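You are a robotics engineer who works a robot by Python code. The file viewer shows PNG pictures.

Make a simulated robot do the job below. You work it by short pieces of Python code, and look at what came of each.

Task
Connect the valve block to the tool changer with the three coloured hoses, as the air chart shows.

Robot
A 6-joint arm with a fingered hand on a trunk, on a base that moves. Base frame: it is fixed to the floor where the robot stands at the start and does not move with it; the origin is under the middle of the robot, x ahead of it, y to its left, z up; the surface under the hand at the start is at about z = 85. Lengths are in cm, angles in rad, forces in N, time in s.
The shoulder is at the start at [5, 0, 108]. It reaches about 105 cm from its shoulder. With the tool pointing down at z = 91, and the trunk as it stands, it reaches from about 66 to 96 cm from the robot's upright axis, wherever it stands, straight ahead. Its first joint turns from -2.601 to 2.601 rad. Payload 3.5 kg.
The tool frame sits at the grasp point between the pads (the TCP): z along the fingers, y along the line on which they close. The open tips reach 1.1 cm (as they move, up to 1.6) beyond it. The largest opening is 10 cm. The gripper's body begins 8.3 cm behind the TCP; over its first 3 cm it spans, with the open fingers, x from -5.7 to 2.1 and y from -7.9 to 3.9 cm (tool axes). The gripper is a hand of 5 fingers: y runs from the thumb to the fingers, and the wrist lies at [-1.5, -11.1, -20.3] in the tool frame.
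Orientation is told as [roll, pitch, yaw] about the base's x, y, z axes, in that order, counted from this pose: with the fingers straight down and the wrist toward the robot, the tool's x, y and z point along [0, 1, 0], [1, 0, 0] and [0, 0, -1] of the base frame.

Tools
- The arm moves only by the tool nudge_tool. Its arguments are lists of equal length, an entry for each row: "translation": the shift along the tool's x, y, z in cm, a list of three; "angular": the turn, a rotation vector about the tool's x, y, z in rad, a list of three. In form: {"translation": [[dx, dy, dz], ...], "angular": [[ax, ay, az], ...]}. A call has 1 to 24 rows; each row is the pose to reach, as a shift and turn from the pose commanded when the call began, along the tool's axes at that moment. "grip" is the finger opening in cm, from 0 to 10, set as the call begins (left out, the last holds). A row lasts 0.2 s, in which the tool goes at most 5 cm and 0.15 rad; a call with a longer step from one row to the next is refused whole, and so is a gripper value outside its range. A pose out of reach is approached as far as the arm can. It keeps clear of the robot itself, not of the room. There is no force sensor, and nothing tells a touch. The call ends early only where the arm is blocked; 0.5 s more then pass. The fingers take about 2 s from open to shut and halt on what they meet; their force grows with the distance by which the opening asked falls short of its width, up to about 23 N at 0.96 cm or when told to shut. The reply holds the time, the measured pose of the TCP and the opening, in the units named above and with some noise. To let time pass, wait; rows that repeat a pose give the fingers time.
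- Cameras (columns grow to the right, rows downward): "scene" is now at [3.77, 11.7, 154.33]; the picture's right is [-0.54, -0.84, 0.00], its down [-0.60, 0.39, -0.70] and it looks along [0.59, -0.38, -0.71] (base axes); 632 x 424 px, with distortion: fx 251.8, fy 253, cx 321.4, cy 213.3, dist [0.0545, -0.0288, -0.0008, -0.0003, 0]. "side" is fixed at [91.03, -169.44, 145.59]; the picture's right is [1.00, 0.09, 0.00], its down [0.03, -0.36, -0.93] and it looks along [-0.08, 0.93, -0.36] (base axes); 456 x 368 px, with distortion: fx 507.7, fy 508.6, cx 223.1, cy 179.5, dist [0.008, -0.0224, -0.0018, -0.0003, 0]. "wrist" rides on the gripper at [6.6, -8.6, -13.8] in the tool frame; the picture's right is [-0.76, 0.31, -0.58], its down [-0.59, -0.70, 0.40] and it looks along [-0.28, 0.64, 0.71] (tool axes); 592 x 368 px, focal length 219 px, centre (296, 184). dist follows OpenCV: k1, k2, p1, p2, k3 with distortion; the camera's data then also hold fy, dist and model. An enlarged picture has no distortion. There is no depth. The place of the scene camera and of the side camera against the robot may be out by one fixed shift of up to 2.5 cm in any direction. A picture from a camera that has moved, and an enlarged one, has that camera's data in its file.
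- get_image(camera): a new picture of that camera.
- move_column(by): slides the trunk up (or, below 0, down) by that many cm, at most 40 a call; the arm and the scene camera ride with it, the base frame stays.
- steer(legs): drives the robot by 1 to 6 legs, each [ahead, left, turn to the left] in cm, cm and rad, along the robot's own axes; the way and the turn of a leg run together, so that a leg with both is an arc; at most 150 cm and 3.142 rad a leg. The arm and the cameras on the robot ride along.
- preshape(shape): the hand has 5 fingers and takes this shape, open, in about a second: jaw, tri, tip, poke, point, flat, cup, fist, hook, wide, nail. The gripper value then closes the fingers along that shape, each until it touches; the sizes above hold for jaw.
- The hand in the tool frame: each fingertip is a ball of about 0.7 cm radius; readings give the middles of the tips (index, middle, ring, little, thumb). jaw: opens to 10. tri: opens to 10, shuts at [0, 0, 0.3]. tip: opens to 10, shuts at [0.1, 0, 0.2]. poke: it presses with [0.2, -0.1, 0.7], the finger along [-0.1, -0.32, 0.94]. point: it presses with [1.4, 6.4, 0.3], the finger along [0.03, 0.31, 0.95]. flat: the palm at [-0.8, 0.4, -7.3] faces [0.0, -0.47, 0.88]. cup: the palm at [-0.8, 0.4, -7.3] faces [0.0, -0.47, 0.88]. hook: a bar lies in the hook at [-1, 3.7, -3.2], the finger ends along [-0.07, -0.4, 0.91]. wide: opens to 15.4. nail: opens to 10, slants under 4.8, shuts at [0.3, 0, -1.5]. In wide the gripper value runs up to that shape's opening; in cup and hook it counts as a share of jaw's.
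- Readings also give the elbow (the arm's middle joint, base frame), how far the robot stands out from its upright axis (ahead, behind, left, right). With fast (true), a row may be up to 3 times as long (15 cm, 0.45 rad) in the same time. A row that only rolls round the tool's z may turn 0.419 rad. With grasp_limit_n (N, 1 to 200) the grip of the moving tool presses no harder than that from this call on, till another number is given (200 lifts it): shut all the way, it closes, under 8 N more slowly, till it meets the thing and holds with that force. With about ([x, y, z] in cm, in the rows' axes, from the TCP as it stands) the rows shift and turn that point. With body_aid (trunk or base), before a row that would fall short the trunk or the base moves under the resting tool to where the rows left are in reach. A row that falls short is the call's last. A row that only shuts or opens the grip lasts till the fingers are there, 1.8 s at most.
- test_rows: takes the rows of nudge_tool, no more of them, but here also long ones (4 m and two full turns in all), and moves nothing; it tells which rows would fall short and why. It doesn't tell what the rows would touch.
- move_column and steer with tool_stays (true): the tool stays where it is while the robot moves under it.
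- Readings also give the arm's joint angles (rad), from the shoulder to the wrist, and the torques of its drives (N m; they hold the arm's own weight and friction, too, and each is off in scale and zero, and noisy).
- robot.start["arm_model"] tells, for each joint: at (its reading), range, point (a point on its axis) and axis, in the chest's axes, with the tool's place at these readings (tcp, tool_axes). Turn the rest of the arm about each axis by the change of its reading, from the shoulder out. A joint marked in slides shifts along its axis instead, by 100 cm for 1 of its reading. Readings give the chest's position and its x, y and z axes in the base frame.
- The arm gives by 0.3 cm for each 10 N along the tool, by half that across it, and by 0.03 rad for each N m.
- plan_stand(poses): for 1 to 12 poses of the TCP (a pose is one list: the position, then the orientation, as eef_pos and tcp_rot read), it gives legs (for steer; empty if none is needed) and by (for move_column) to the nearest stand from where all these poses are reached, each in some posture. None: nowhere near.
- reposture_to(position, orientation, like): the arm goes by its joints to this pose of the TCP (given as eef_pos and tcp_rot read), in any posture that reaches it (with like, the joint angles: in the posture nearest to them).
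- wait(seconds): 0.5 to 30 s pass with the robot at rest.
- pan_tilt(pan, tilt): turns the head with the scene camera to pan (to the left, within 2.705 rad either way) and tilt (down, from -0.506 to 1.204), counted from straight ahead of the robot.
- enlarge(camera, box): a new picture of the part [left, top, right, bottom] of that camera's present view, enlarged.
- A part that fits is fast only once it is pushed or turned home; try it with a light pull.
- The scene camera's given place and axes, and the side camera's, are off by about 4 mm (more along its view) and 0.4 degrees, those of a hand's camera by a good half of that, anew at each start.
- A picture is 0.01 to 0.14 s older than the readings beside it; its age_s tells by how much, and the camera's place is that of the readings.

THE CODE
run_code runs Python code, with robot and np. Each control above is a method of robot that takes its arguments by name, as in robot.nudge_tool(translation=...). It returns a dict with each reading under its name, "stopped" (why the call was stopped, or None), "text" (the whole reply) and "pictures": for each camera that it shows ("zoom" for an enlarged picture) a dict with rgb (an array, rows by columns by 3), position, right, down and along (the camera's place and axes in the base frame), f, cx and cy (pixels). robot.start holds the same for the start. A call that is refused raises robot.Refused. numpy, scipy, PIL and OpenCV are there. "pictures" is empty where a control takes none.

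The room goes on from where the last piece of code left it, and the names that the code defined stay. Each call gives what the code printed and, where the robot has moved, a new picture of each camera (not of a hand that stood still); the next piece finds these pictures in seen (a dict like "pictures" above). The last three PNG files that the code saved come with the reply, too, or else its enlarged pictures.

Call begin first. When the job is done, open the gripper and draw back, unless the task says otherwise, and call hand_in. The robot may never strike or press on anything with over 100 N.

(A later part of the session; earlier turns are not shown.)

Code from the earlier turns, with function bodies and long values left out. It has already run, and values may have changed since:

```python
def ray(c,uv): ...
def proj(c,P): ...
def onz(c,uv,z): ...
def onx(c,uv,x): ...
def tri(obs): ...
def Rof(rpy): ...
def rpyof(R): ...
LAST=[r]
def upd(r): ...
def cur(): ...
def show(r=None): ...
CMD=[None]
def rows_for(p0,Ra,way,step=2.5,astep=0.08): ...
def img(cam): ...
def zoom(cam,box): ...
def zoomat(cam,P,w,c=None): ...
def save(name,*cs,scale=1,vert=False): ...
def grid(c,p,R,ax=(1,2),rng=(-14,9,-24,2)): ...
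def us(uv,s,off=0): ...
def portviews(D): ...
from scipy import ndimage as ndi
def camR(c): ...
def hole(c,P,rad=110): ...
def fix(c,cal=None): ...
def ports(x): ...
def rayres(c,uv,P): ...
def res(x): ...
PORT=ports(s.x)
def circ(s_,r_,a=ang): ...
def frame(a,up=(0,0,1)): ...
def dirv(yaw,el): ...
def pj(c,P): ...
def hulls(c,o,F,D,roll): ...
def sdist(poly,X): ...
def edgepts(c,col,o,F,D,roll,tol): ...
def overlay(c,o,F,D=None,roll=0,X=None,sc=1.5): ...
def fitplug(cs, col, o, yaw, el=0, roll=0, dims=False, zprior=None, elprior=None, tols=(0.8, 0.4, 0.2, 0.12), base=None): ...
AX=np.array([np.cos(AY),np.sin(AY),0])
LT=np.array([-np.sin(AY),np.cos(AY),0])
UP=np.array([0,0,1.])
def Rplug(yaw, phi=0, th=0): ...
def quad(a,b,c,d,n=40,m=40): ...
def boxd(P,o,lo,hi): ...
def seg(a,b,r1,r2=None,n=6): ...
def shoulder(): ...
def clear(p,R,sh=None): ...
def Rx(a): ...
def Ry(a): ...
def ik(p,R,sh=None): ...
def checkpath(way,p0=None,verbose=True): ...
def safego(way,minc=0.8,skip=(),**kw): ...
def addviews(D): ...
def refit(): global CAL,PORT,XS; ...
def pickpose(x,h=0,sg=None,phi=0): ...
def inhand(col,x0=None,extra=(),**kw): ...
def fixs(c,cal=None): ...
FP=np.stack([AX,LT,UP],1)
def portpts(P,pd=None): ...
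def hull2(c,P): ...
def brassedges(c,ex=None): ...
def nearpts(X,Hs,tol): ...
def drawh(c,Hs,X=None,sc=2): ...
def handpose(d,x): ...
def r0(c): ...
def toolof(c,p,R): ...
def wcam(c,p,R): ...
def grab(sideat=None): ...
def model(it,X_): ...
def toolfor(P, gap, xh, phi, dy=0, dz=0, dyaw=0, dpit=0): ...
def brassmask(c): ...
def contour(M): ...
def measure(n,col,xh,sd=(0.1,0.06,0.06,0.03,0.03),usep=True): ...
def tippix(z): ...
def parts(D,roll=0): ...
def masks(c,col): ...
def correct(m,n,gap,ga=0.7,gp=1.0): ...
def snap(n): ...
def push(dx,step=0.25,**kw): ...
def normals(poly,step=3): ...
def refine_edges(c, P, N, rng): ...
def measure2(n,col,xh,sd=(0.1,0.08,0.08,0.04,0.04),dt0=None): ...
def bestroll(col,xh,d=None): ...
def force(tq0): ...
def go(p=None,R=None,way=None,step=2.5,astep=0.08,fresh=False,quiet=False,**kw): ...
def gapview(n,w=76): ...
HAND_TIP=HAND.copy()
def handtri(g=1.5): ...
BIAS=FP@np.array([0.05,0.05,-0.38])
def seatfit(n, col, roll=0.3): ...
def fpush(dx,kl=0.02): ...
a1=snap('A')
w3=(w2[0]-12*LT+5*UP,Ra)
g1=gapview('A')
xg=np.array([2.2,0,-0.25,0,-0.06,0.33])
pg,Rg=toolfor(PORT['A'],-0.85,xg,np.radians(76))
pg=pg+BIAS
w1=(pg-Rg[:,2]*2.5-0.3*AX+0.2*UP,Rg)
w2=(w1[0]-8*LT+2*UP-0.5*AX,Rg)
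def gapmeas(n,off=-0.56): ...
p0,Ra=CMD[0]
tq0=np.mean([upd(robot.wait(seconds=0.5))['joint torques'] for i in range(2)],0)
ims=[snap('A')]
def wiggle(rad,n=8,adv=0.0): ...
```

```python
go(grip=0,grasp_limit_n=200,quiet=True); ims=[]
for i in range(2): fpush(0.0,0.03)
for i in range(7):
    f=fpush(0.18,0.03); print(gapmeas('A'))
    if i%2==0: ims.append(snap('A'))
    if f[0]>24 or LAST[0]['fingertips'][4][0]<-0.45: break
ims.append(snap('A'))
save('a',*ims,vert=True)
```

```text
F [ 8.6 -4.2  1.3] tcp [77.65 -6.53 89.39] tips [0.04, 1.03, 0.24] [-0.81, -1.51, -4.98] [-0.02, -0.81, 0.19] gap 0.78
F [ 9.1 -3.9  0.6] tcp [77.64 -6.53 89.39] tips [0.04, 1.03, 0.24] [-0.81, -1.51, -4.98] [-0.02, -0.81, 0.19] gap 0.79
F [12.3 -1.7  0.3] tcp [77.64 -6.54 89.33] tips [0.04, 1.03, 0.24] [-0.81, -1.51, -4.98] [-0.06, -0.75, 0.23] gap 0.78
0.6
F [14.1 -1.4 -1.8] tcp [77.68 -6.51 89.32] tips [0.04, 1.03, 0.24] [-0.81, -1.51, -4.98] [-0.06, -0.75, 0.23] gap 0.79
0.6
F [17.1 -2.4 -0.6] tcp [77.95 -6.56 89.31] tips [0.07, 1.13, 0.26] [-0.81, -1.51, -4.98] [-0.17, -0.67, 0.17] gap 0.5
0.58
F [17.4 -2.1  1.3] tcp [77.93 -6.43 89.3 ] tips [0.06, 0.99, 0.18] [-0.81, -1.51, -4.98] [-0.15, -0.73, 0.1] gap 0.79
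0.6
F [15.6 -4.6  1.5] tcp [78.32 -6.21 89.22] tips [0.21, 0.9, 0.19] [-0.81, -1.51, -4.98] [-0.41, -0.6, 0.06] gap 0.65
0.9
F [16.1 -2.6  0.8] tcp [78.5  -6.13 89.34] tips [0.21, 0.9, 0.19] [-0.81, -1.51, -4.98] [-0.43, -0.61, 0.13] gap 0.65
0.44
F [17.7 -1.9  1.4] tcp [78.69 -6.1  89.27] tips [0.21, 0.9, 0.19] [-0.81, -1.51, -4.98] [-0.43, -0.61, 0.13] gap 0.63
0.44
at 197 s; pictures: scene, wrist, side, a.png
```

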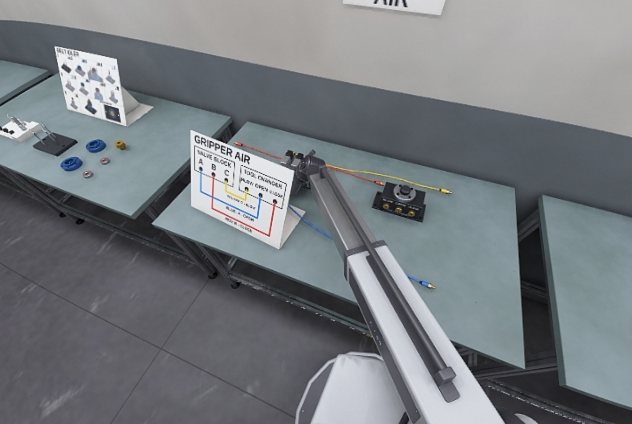

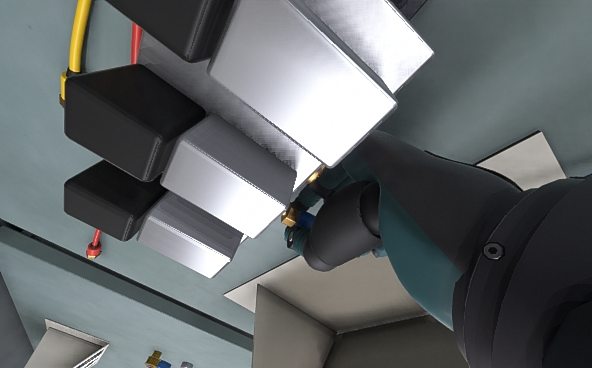

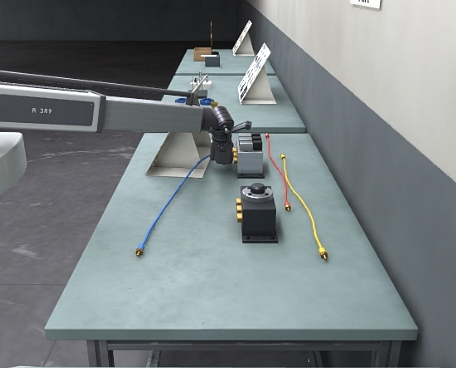

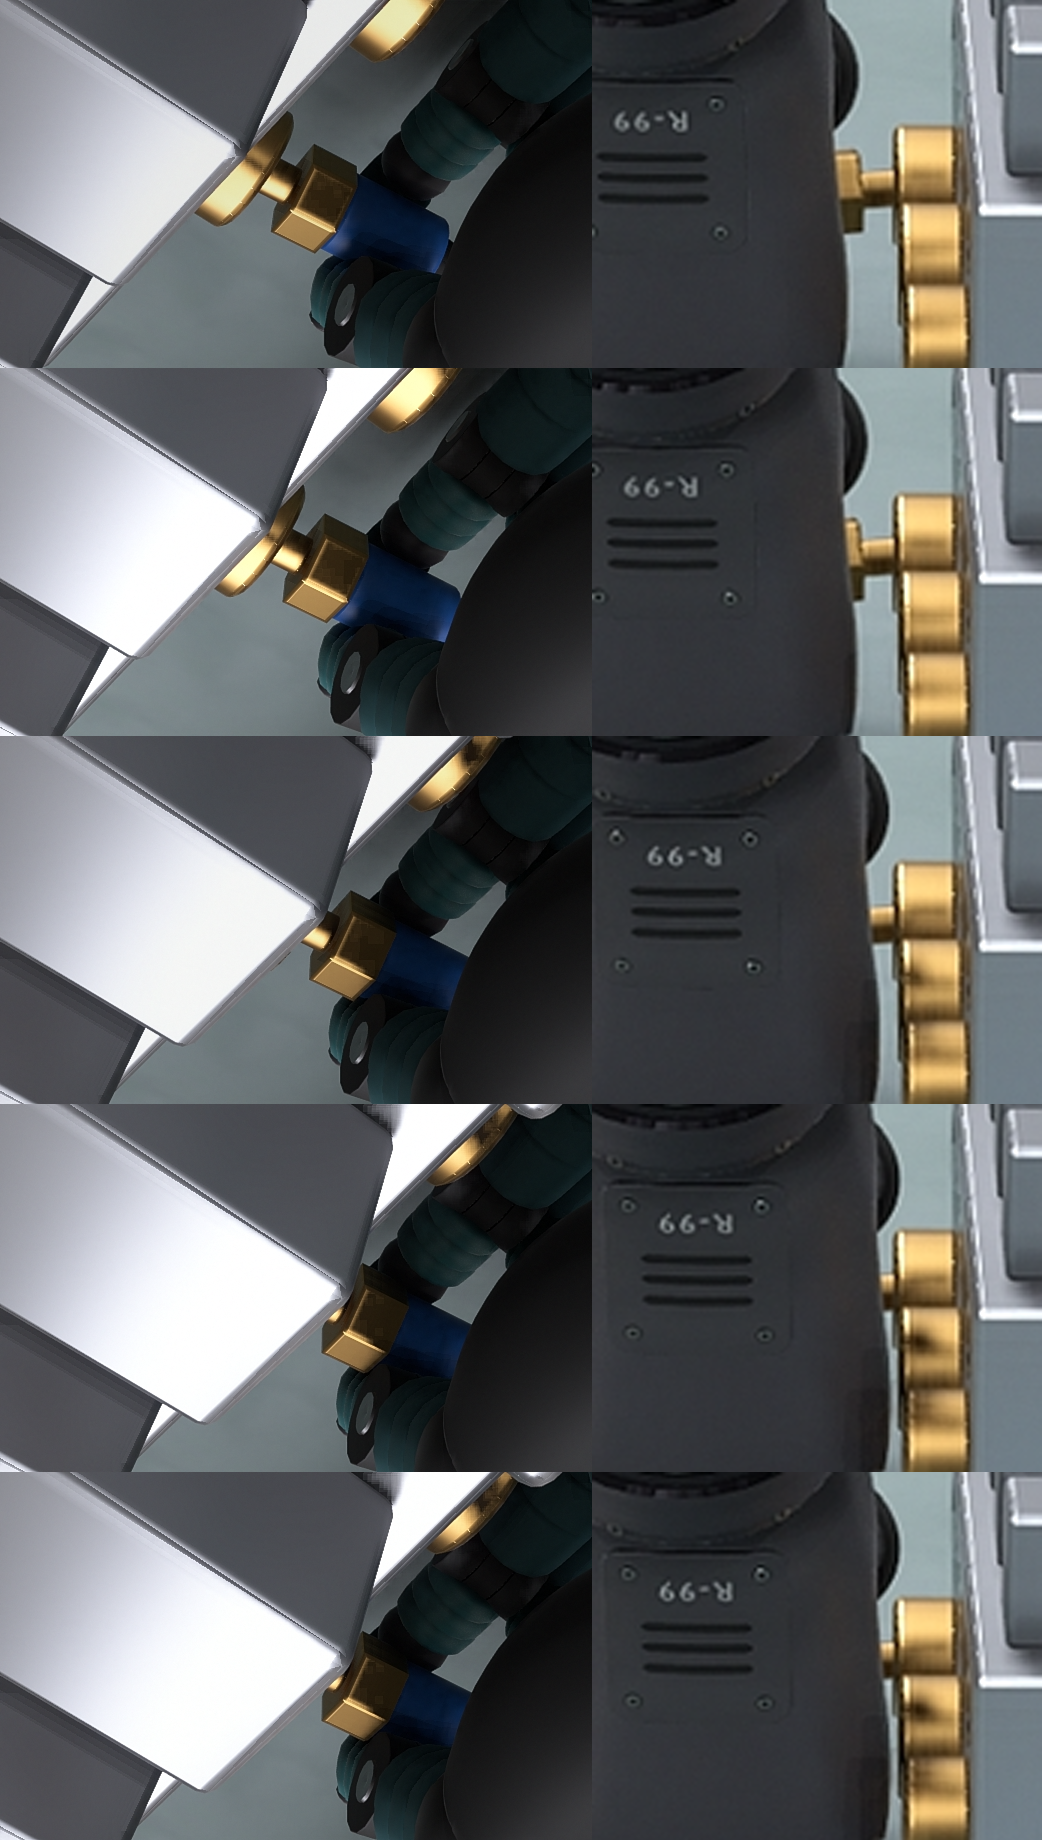

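```python
push(-0.65); go(grip=2.3,quiet=True); print('F',force(tq0))
xg=np.array([3.65,0,-0.3,0,-0.06,0.33])
pg,Rg=toolfor(PORT['A'],-0.95,xg,np.radians(76)); pg=pg+BIAS+0.1*Rg[:,1]-0.1*Rg[:,2]
safego([(pg,Rg)],skip=('ports','table'),step=0.5)
print(gapmeas('A'),gapmeas('A',0.56),LAST[0]['fingertips'])
seatfit.gap=0.55
save('a',seatfit('A','blue',0.8),gapview('A')); save('b',snap('A'))
```

```text
lag(ax,left,up) [-0.02  0.18  0.27] tcp [78.65  0.84 89.27] tq [6.96, 25.56, -0.28, -7.22, -0.18, 1.2, -0.12] idx [0.21, 0.9, 0.19] th [-0.44, -0.59, 0.03] gap 0.62
F [ 0.23 -0.03  0.2 ]
{'h-chart': 1.56, 'table': 0.99, 'vb': 2.33, 'tc': 22.13, 'ports': 1.19, 'beam': 2.36, 'wall': 29.46} 
 L,el,q5,q6,q7 min [75.42 -0.23  0.6  -0.93  2.05] max [76.55 -0.22  0.6  -0.92  2.06]
t 200.6 pos [76.49, -0.26, 89.38] rot [0.052, 1.329, -1.488] gap 2.16 q [-0.778, 1.347, 0.0, 0.274, 0.606, -0.929, 2.053] stop None
0.62 0.64 [[-0.04, 1.9, 0.42], [-0.87, -1.26, -3.2], [-2.26, -1.54, -4.08], [-3.28, -1.64, -4.97], [-0.12, -1.92, 0.26]]
seat fit [-0.2  -0.16  0.19  0.74  0.94  0.07  0.03] hex front in tool [3.49 0.08 0.5 ] axis in tool [0.991, -0.053, 0.122] grip pt [1.66 0.18 0.28]
at 201 s; pictures: scene, wrist, side, a.png, b.png
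```

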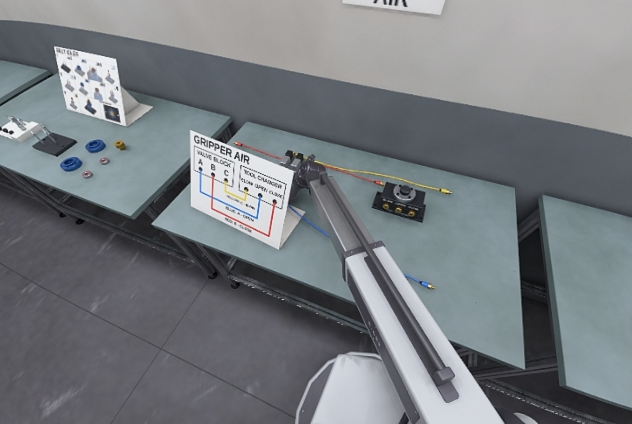

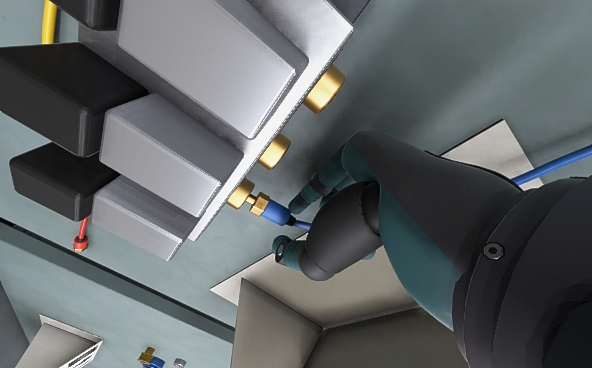

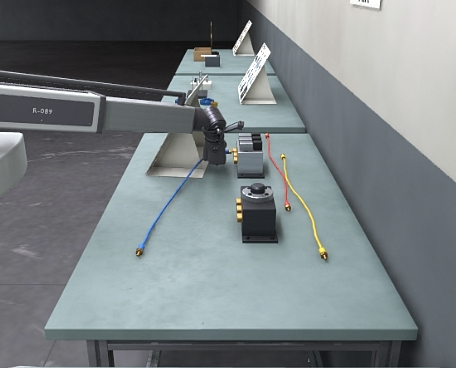

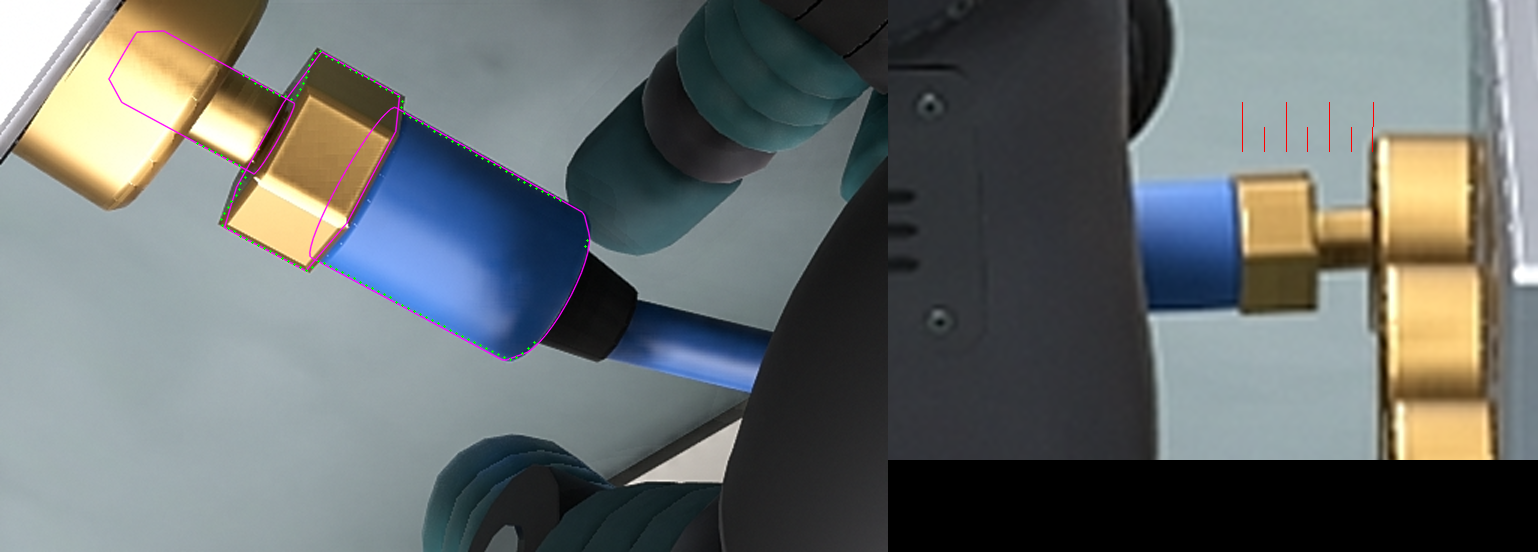

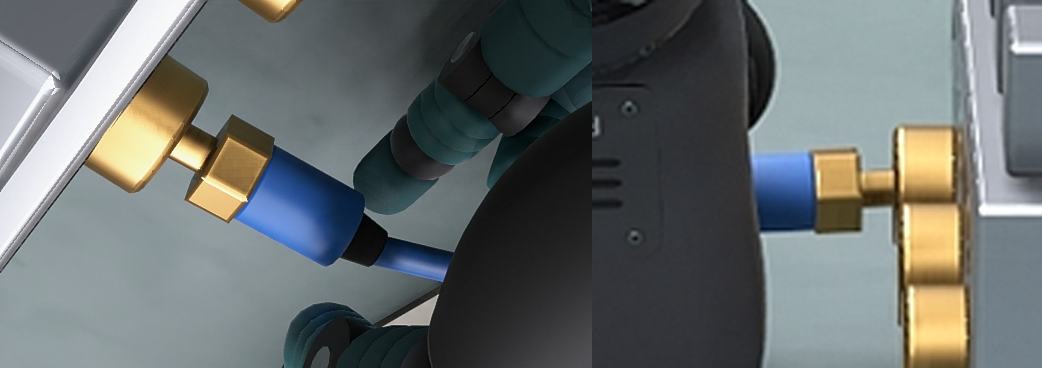

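```python
tq0=np.mean([upd(robot.wait(seconds=0.5))['joint torques'] for i in range(2)],0)
go(grip=0,grasp_limit_n=10,quiet=True); upd(robot.wait(seconds=0.7)); print('F',force(tq0),LAST[0]['fingertips'],gapmeas('A'))
ims=[snap('A')]
for i in range(6):
    f=fpush(0.17,0.02); print(gapmeas('A'))
    if i==2: ims.append(snap('A'))
    if f[0]>13: break
ims.append(snap('A'))
save('a',*ims,vert=True)
```

```text
F [ 2.21 -2.22 -0.52] [[0.14, 0.92, 0.24], [-0.9, -1.09, -3.53], [-2.33, -1.93, -4.95], [-3.04, -1.84, -5.82], [0.06, -0.56, 0.44]] 0.6
F [ 5.  -0.5 -1.2] tcp [76.08 -6.89 89.34] tips [0.14, 0.92, 0.24] [-0.88, -1.08, -3.66] [0.06, -0.56, 0.44] gap 0.03
0.6
F [ 8.  -0.7  0. ] tcp [76.21 -6.89 89.38] tips [0.14, 0.92, 0.24] [-0.93, -1.12, -3.82] [0.06, -0.56, 0.44] gap 0.03
0.6
F [12.9  0.7  0.2] tcp [76.37 -6.93 89.47] tips [0.15, 0.83, 0.24] [-0.83, -1.1, -4.0] [-0.16, -0.47, 0.41] gap 0.03
0.6
F [16.9  0.8  0.8] tcp [76.26 -6.84 89.4 ] tips [0.15, 0.83, 0.24] [-0.9, -1.16, -4.33] [-0.21, -0.52, 0.33] gap 0.03
0.6
at 206 s; pictures: scene, wrist, side, a.png
```

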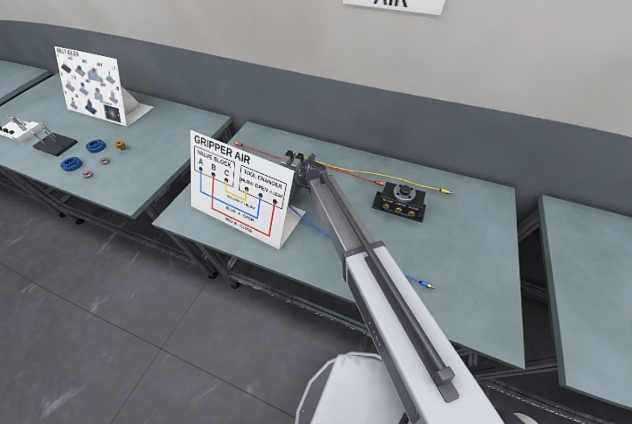

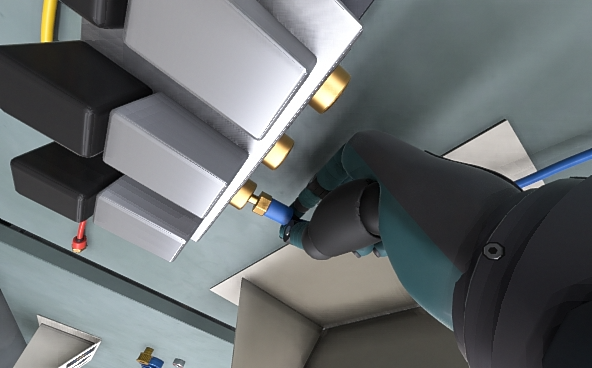

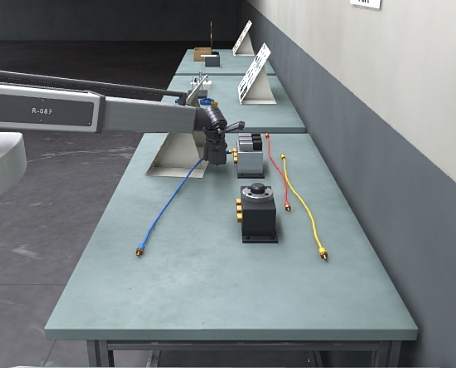

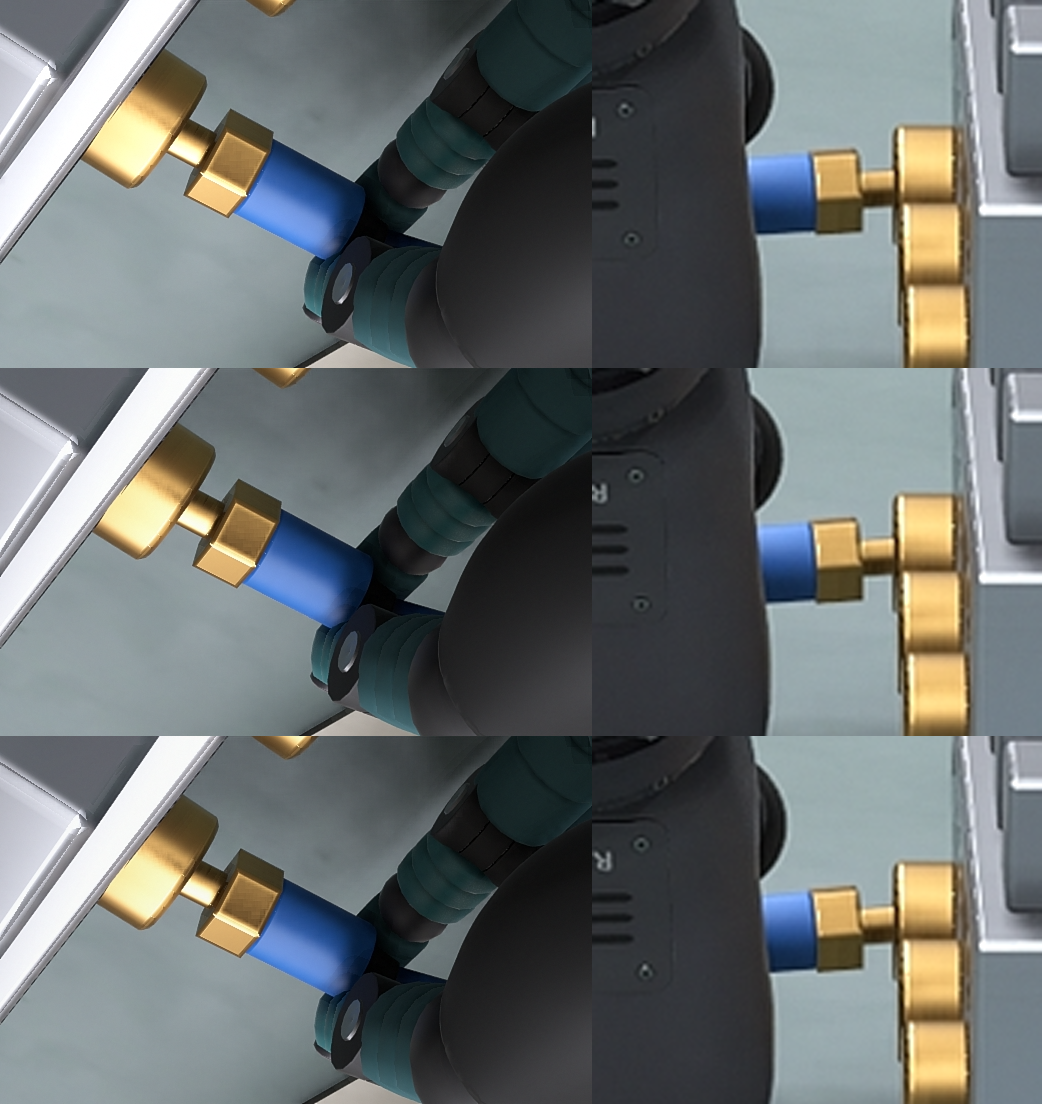

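```python
def nud(ax=0,l=0,u=0,n='A'):
    p0,Ra=CMD[0]; r=go(p0+FP@np.array([ax,l,u]),Ra,step=0.3,quiet=True); f=force(tq0); t=r['fingertips']
    print('F',f.round(1),'tcp',((cur()[0])@FP).round(2),'tips',t[0],t[4],'gap',gapmeas(n)); return f
ims=[]
for i in range(4):
    f=nud(0,0.08,0.08); ims.append(snap('A'))
    if f[0]<8: break
save('a',*ims,vert=True)
```

```text
F [14.9  1.4  0.3] tcp [76.26 -6.83 89.4 ] tips [0.15, 0.83, 0.24] [-0.21, -0.52, 0.33] gap 0.58
F [15.2  1.4  2.9] tcp [76.34 -6.83 89.64] tips [0.13, 0.97, 0.19] [-0.21, -0.52, 0.33] gap 0.56
F [14.4  1.3  3.6] tcp [76.3  -6.77 89.57] tips [0.13, 0.97, 0.19] [-0.21, -0.52, 0.33] gap 0.5
F [12.7  1.5  3.5] tcp [76.48 -6.6  89.48] tips [0.13, 0.97, 0.19] [-0.21, -0.52, 0.33] gap 0.5
at 208 s; pictures: scene, wrist, side, a.png
```

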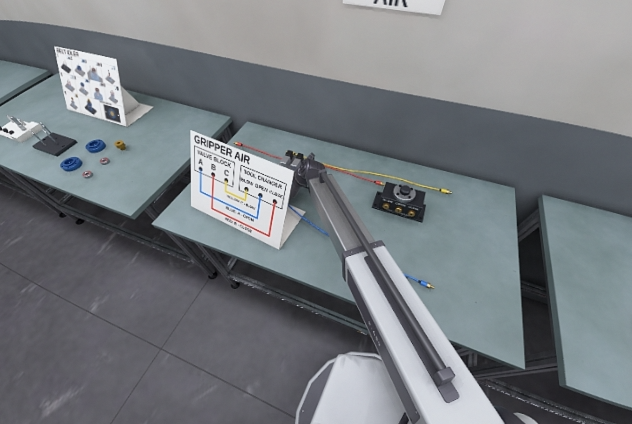

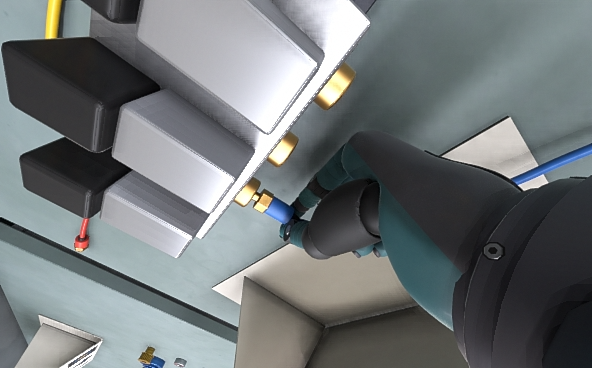

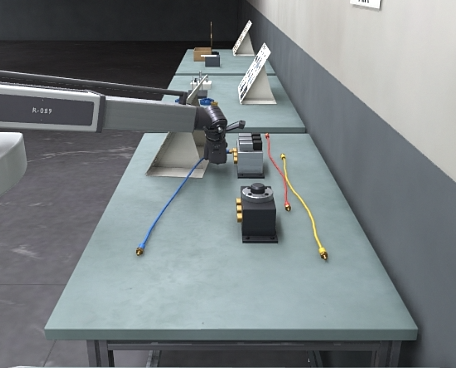

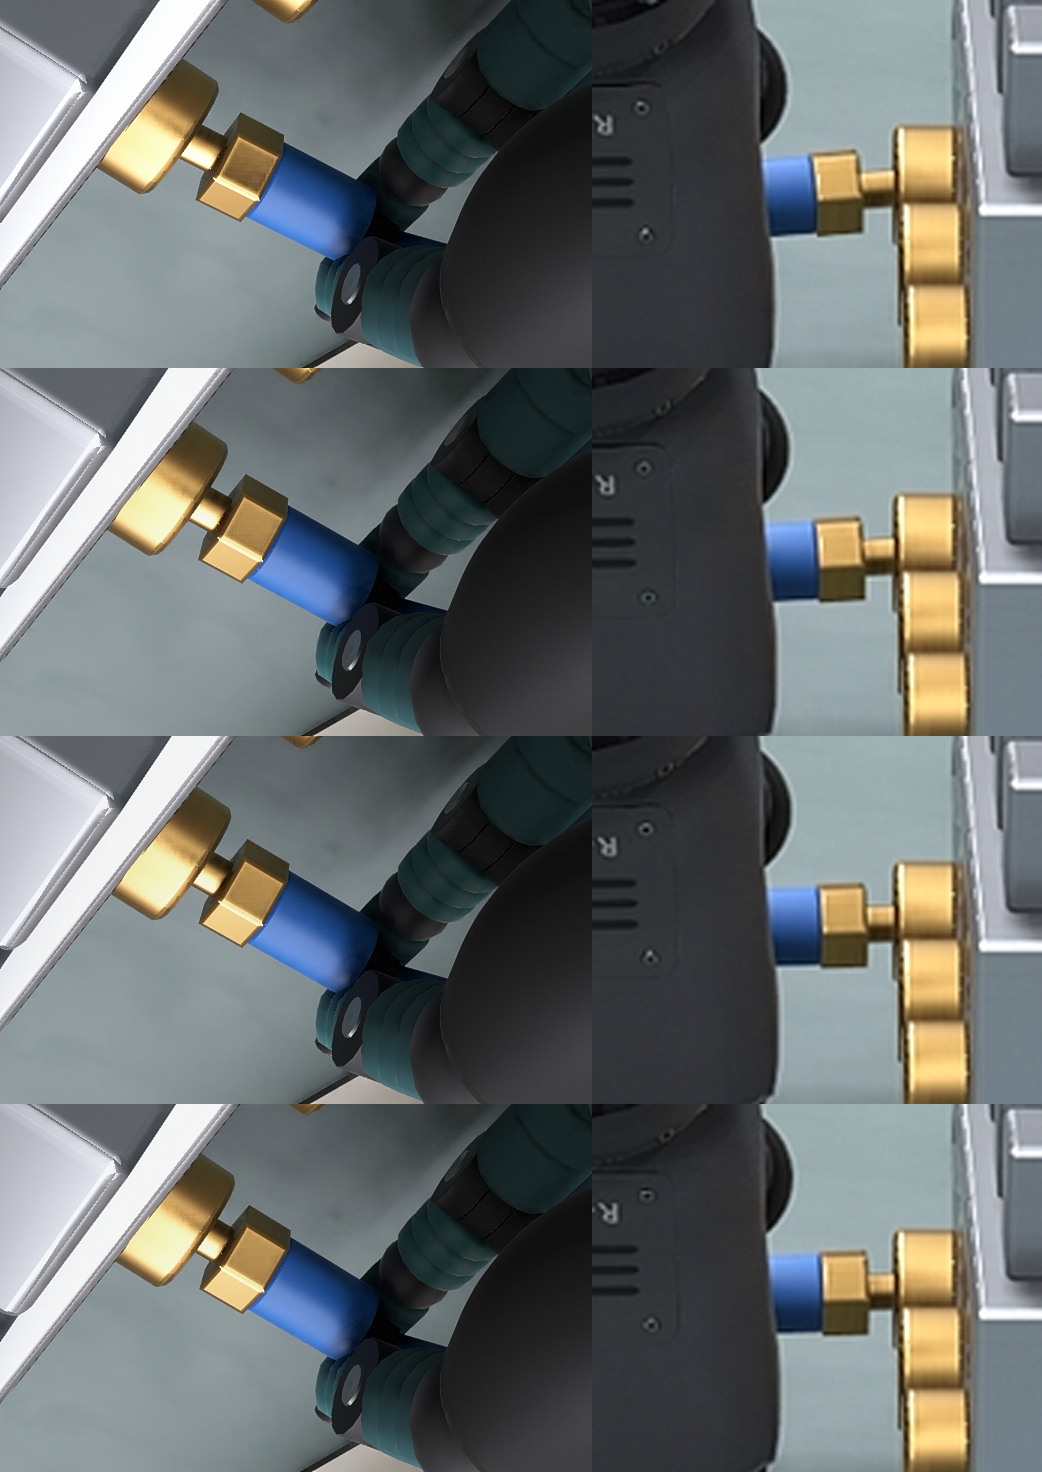

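```python
ims=[]
for i in range(5):
    f=nud(0.15,0.0,0.0)
    if i%2==0: ims.append(snap('A'))
    if f[0]>26: break
ims.append(snap('A'))
save('a',*ims,vert=True)
```

```text
F [15.3  1.8  4. ] tcp [76.45 -6.63 89.56] tips [0.13, 0.97, 0.19] [-0.21, -0.52, 0.33] gap 0.44
F [17.8  0.9  3. ] tcp [76.5  -6.66 89.55] tips [0.13, 0.97, 0.19] [-0.24, -0.33, 0.43] gap 0.4
F [14.8  0.8  2.9] tcp [76.91 -6.59 89.57] tips [0.13, 0.97, 0.19] [-0.24, -0.33, 0.43] gap 1.78
F [14.9  0.2  3.4] tcp [76.91 -6.68 89.49] tips [0.13, 0.97, 0.19] [-0.24, -0.33, 0.43] gap 1.78
F [17.3  0.4  3.3] tcp [76.93 -6.67 89.49] tips [0.13, 0.97, 0.19] [-0.24, -0.33, 0.43] gap 1.78
at 210 s; pictures: scene, wrist, side, a.png
```

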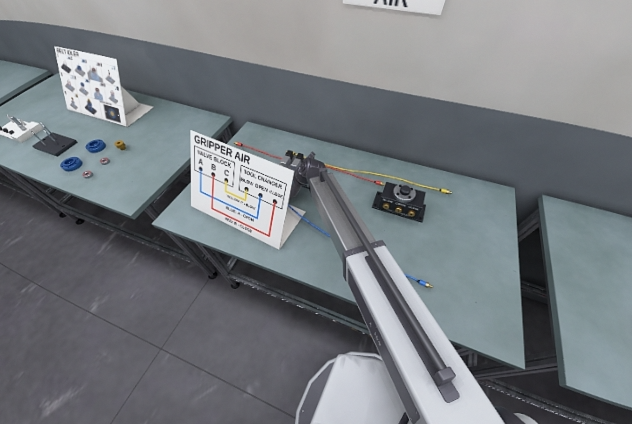

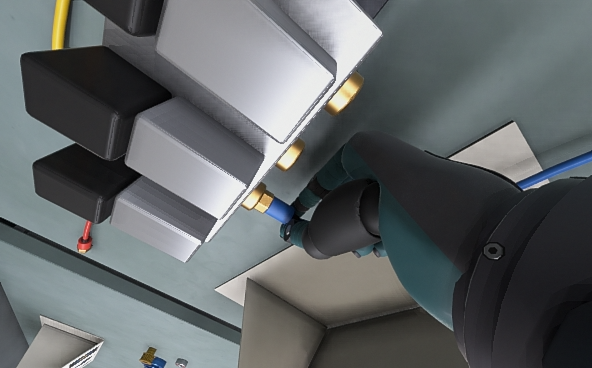

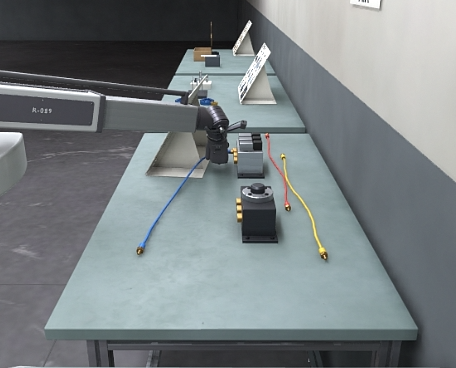

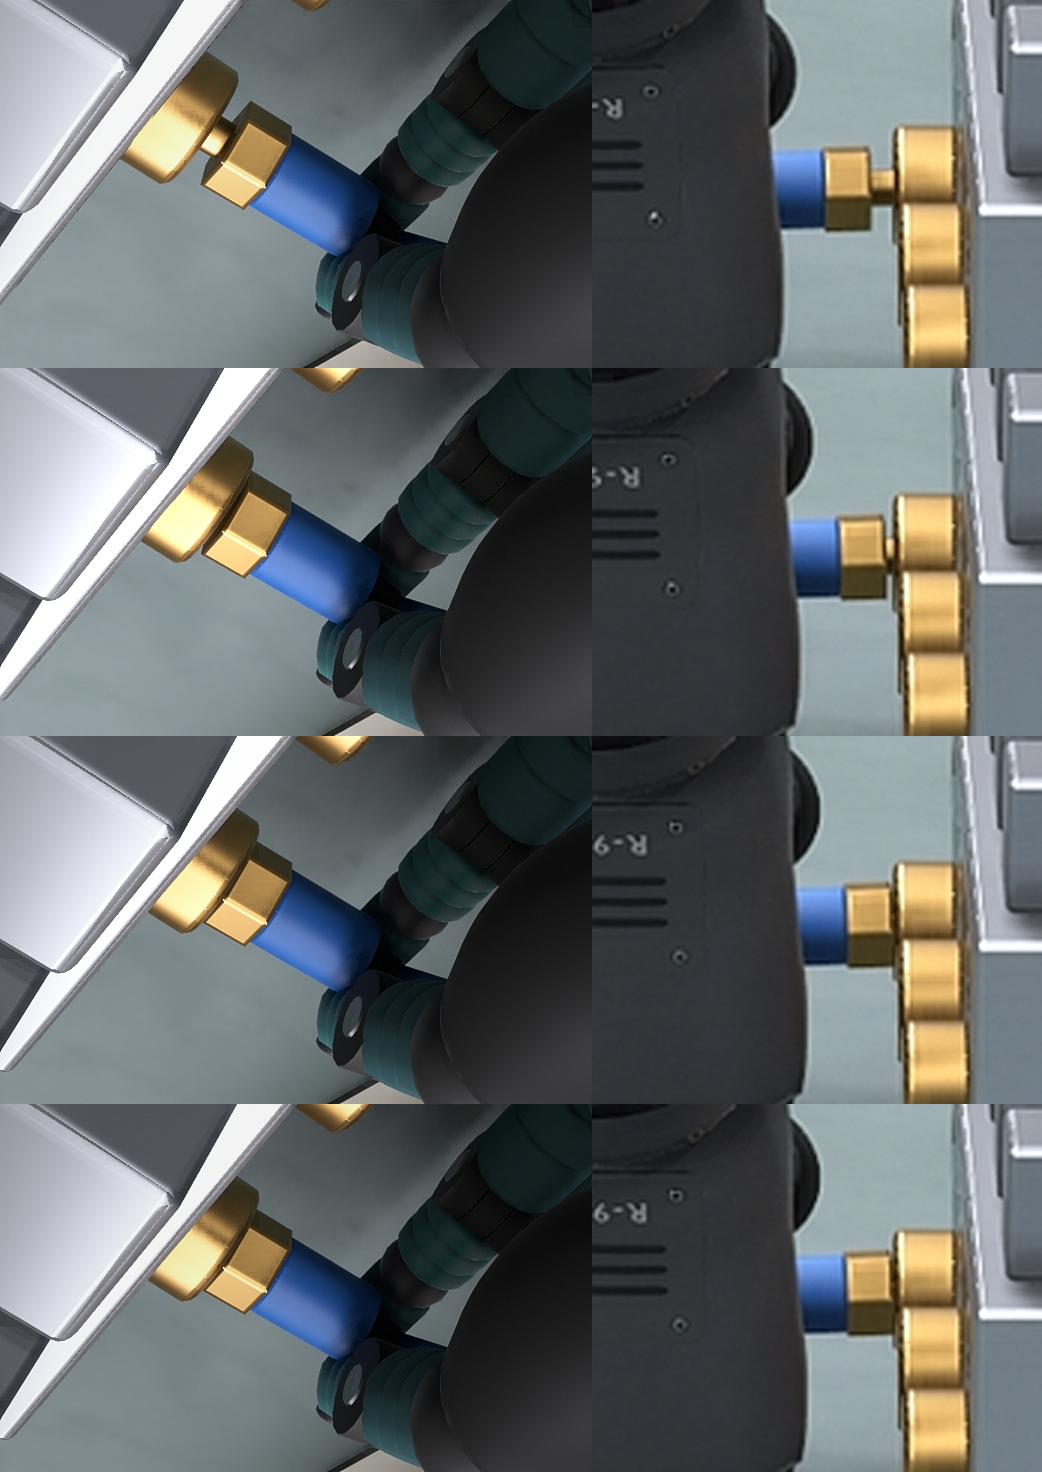

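```python
def gapmeas(n,off=-0.5):
    # place of the hex's rear edge (brass to sleeve or hand), less the hex length, and the open gap seen
    P=PORT[n]; cs=fixs(zoomat('side',P+[-1.9,0,0.5],76)); im=np.array(cs['rgb'],float)
    S=np.arange(-0.3,2.6,0.02); dn=-np.array(cs['down']); q=pj(cs,P+dn*off-np.outer(S,AX))
    V=np.stack([ndi.map_coordinates(im[...,k],[q[:,1],q[:,0]],order=1) for k in range(3)],1)
    br=(V[:,0]-V[:,2])>0; ch=np.nonzero(np.diff(br.astype(int)))[0]
    return [round(float(S[i]+0.01),2) for i in ch]
for i in range(2):
    f=nud(0.15,0,0)
    if f[0]>22: break
a1=snap('A')
nud(-0.9,0,-0.1); go(grip=2.3,quiet=True); print(force(tq0),gapmeas('A'))
save('a',a1,snap('A'),gapview('A'),vert=True)
```

```text
F [22.2  0.1  3.3] tcp [76.96 -6.65 89.49] tips [0.13, 0.97, 0.19] [-0.24, -0.33, 0.43] gap [0.89, 1.83, 1.99]
F [ 3.8 -1.1  0.7] tcp [76.86 -6.66 89.45] tips [0.13, 0.97, 0.19] [-0.12, -0.38, 0.41] gap [0.89, 1.99, 2.27]
[0.63 0.16 0.45] [0.89, 1.85, 2.11]
at 213 s; pictures: scene, wrist, side, a.png
```

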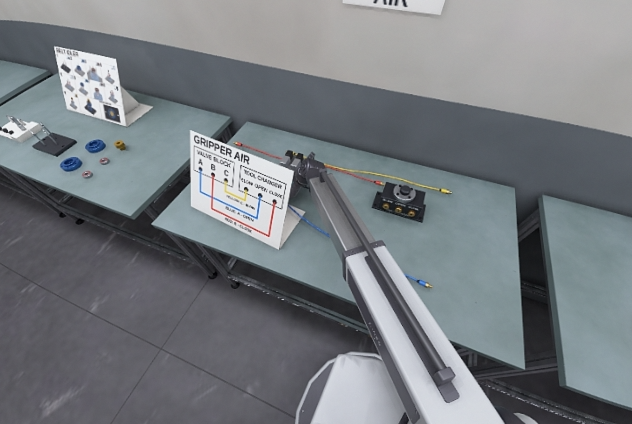

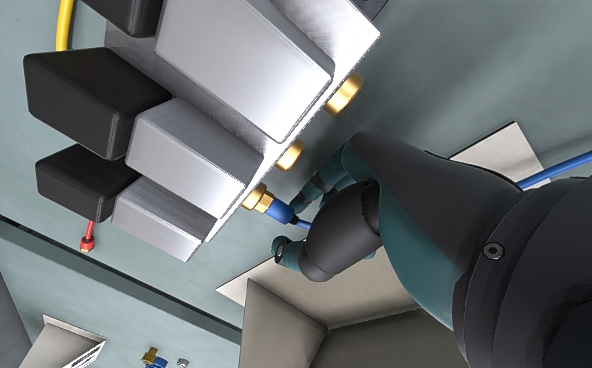

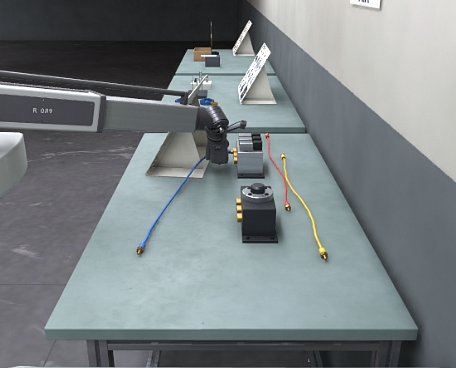

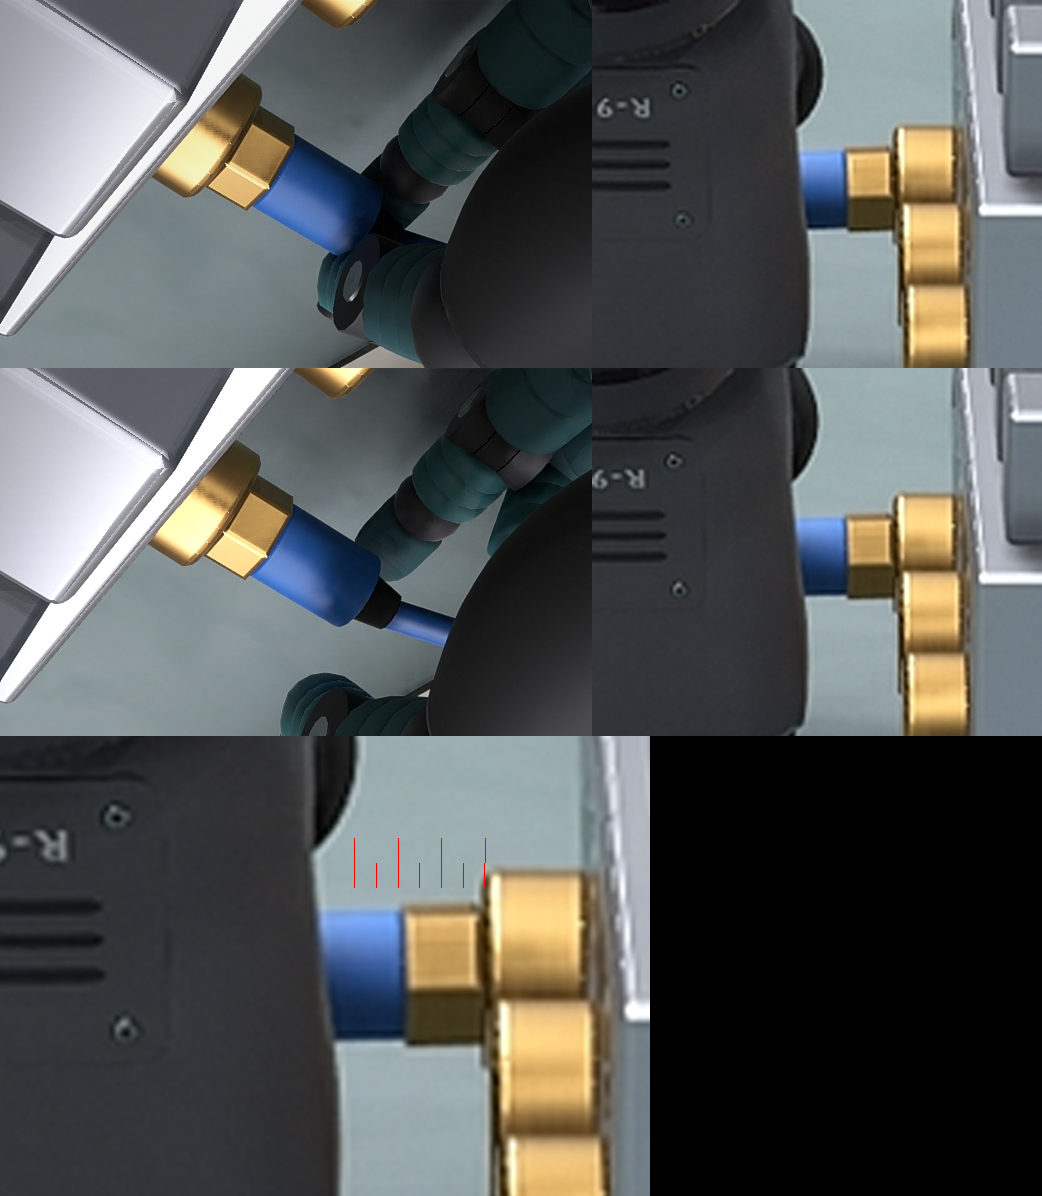

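```python
def withdraw():
    p0,Ra=CMD[0]
    w1=(p0-Ra[:,2]*2.5+0.3*UP,Ra); w2=(w1[0]-8*LT+2.5*UP,Ra); w3=(w2[0]-12*LT+5*UP,Ra)
    safego([w1,w2,w3],skip=('ports','table'),step=1.2)
withdraw()
safego([(np.array([74,-40,103.]),Rplug(0.5,0.6)),(np.array([80,-45,104.]),Rplug(1.4,0))],step=3)
sd=fixs(img('side'))
z=fixs(zoom('side',[100,210,200,290]))
save('a',z,scale=2)
print(onz(sd,(140,251),85.8))
```

```text
{'h-chart': 2.44, 'table': 1.71, 'vb': 2.9, 'tc': 10.93, 'ports': 1.71, 'beam': 3.13, 'wall': 30.03} 
 L,el,q5,q6,q7 min [62.63 -0.22  0.6  -1.16  1.86] max [75.12 -0.14  0.65 -0.93  2.05]
t 217.6 pos [79.05, -22.35, 98.04] rot [0.053, 1.33, -1.486] gap 2.8 q [-0.496, 1.442, 0.0, 0.148, 0.654, -1.169, 1.857] stop None
{'h-chart': 14.39, 'table': 10.18, 'vb': 12.05, 'tc': 7.56, 'ports': 9.0, 'beam': 21.76, 'wall': 30.29} 
 L,el,q5,q6,q7 min [51.83 -0.12 -0.43 -1.64  0.76] max [62.3   0.08  0.6  -1.12  1.86]
t 223.5 pos [80.1, -44.88, 104.2] rot [0.002, 0.0, -0.173] gap 2.8 q [-0.49, 1.625, 0.0, 0.04, -0.422, -1.129, 0.757] stop None
[ 63.52 -65.25  85.8 ]
at 223 s; pictures: scene, wrist, side, a.png
```

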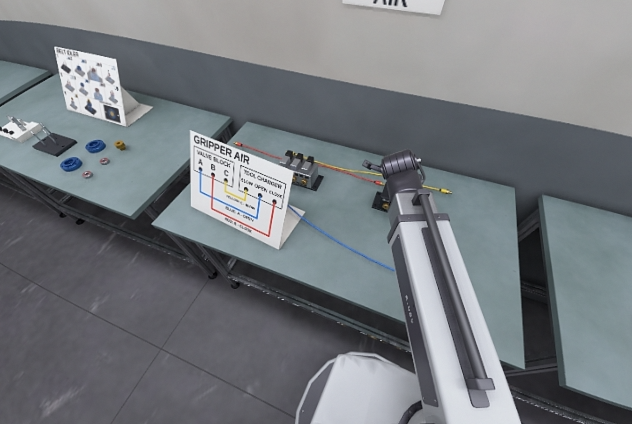

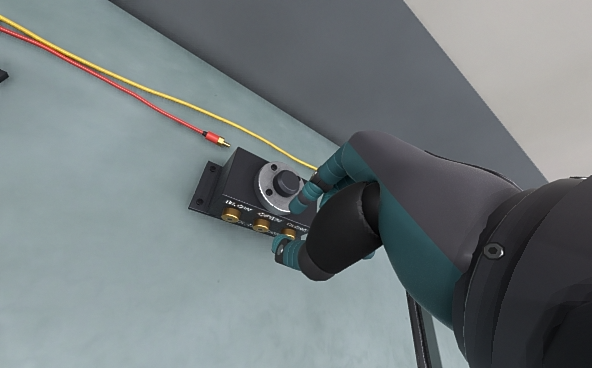

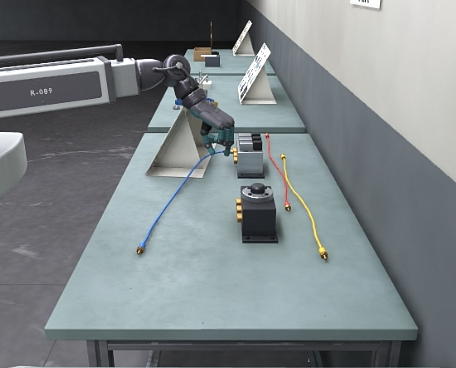

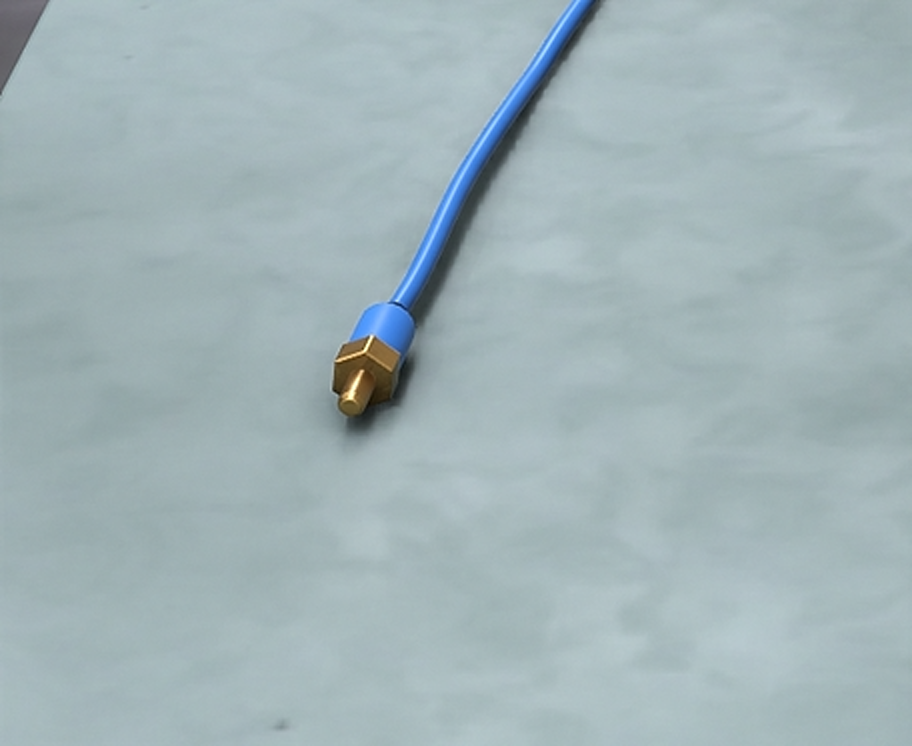

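```python
tipb=onz(z,us((349,406),2),85.78); rear=onz(z,us((399,308),2),85.7); print(tipb,rear)
yawb=np.arctan2(*(tipb-rear)[[1,0]]); print(yawb)
safego([(np.array([88,-52,108.]),Rplug(1.3,0))],step=3)
r=upd(robot.steer(legs=[[-3.5,37,0]],tool_stays=True)); CMD[0]=None
print(r['stopped'],r['robot x, y, heading'],r['chest position']); show()
upd(robot.pan_tilt(pan=-0.3,tilt=0.95))
xb=np.r_[tipb-1.5*dirv(yawb,0),yawb,0,0.3]
pp,Rp=pickpose(xb,5)
way=[(np.array([78,-56,104.]),Rplug(0.3)),(np.array([68,-62,98.]),Rplug(-0.8)),(pp,Rp)]
checkpath(way); checkpath([pickpose(xb,0)],p0=(pp,Rp))
```

```text
[ 63.4  -66.47  85.78] [ 63.4  -61.12  85.7 ]
-1.5705555316248634
{'h-chart': 20.98, 'table': 18.65, 'vb': 34.08, 'tc': 7.5, 'ports': 9.0, 'beam': 27.41, 'wall': 28.26} 
 L,el,q5,q6,q7 min [52.42  0.06 -0.42 -1.16  0.67] max [57.15  0.11 -0.38 -1.13  0.75]
t 225.2 pos [87.99, -52.02, 108.27] rot [0.001, 0.005, -0.268] gap 2.8 q [-0.33, 1.689, 0.0, 0.093, -0.377, -1.168, 0.663] stop None
None [14.89, -32.48, 0.004] [14.6, -32.63, 121.76]
t 233.0 pos [88.03, -52.34, 108.33] rot [0.004, 0.005, -0.271] gap 2.8 q [0.312, 1.684, 0.0, 0.126, 0.028, -1.045, -0.042] stop None
{'h-chart': 27.43, 'table': 5.26, 'vb': 37.89, 'tc': 8.73, 'ports': 9.0, 'beam': 23.56, 'wall': 28.8} 
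 L,el,q5,q6,q7 min [55.24 -0.17 -0.65 -1.97  0.03] max [62.5   0.11 -0.01 -1.04  2.63]
{'h-chart': 39.77, 'table': 0.26, 'vb': 45.72, 'tc': 11.54, 'ports': 9.0, 'beam': 29.9, 'wall': 40.85} 
 L,el,q5,q6,q7 min [62.72 -0.24 -0.32 -1.95  2.64] max [63.52 -0.19 -0.31 -1.89  2.66]
at 235 s; pictures: scene, wrist, side
```

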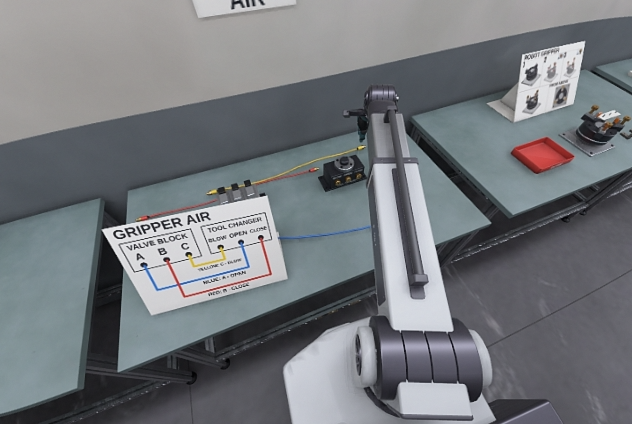

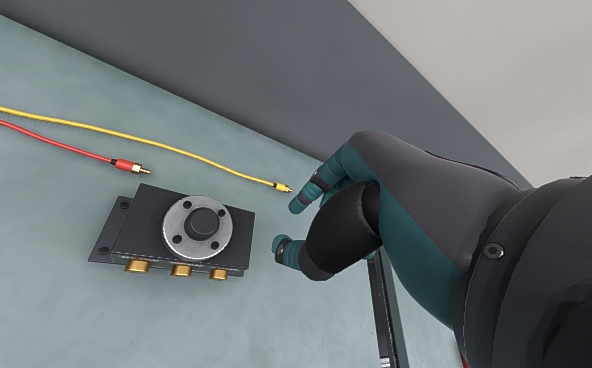

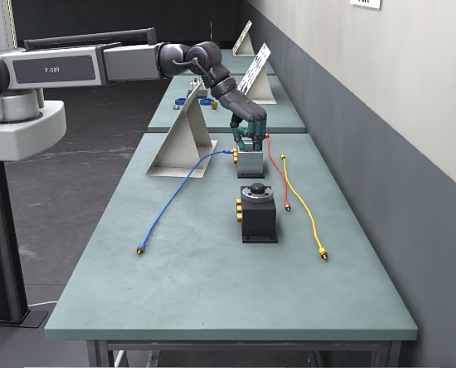

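```python
def locate(col,x,w=120):
    p,R=cur(); z=zoomat('wrist',x[:3]-dirv(x[3],0),w); p,R=toolof(z,p,R); z=wcam(z,p,R)
    x2,ims=fitplug([z],col,np.r_[x[:2],85.79],x[3],roll=x[5],zprior=(85.79,0.01),elprior=(0,0.02),tols=(1.2,0.6,0.3,0.12))
    return x2,ims[0],p-CMD[0][0]
pp,Rp=pickpose(xb,3.5,phi=0.04)
safego([(np.array([78,-56,104.]),Rplug(0.3,0.1)),(np.array([68,-62,98.]),Rplug(-0.8,0.25)),(pp+[0,0,2],Rplug(xb[3],0.12)),(pp,Rp)],grip=3.0,grasp_limit_n=200,step=3,astep=0.1)
xb2,im,bias=locate('blue',xb); print(bias); save('a',im)
```

```text
{'h-chart': 29.65, 'table': 3.75, 'vb': 38.79, 'tc': 8.66, 'ports': 9.0, 'beam': 25.11, 'wall': 28.77} 
 L,el,q5,q6,q7 min [56.31 -0.19 -0.48 -1.91  0.03] max [61.96  0.11 -0.01 -1.05  2.64]
t 242.4 pos [63.47, -62.77, 89.82] rot [0.018, 0.036, -3.14] gap 3.23 q [0.485, 1.388, 0.0, 0.141, -0.3, -1.92, 2.639] stop None
fit [63.027, -65.463, 85.79, -1.566, 0.003, 0.376] med res cm 0.006 [154]
[0.08 0.04 0.21]
at 242 s; pictures: scene, wrist, side, a.png
```

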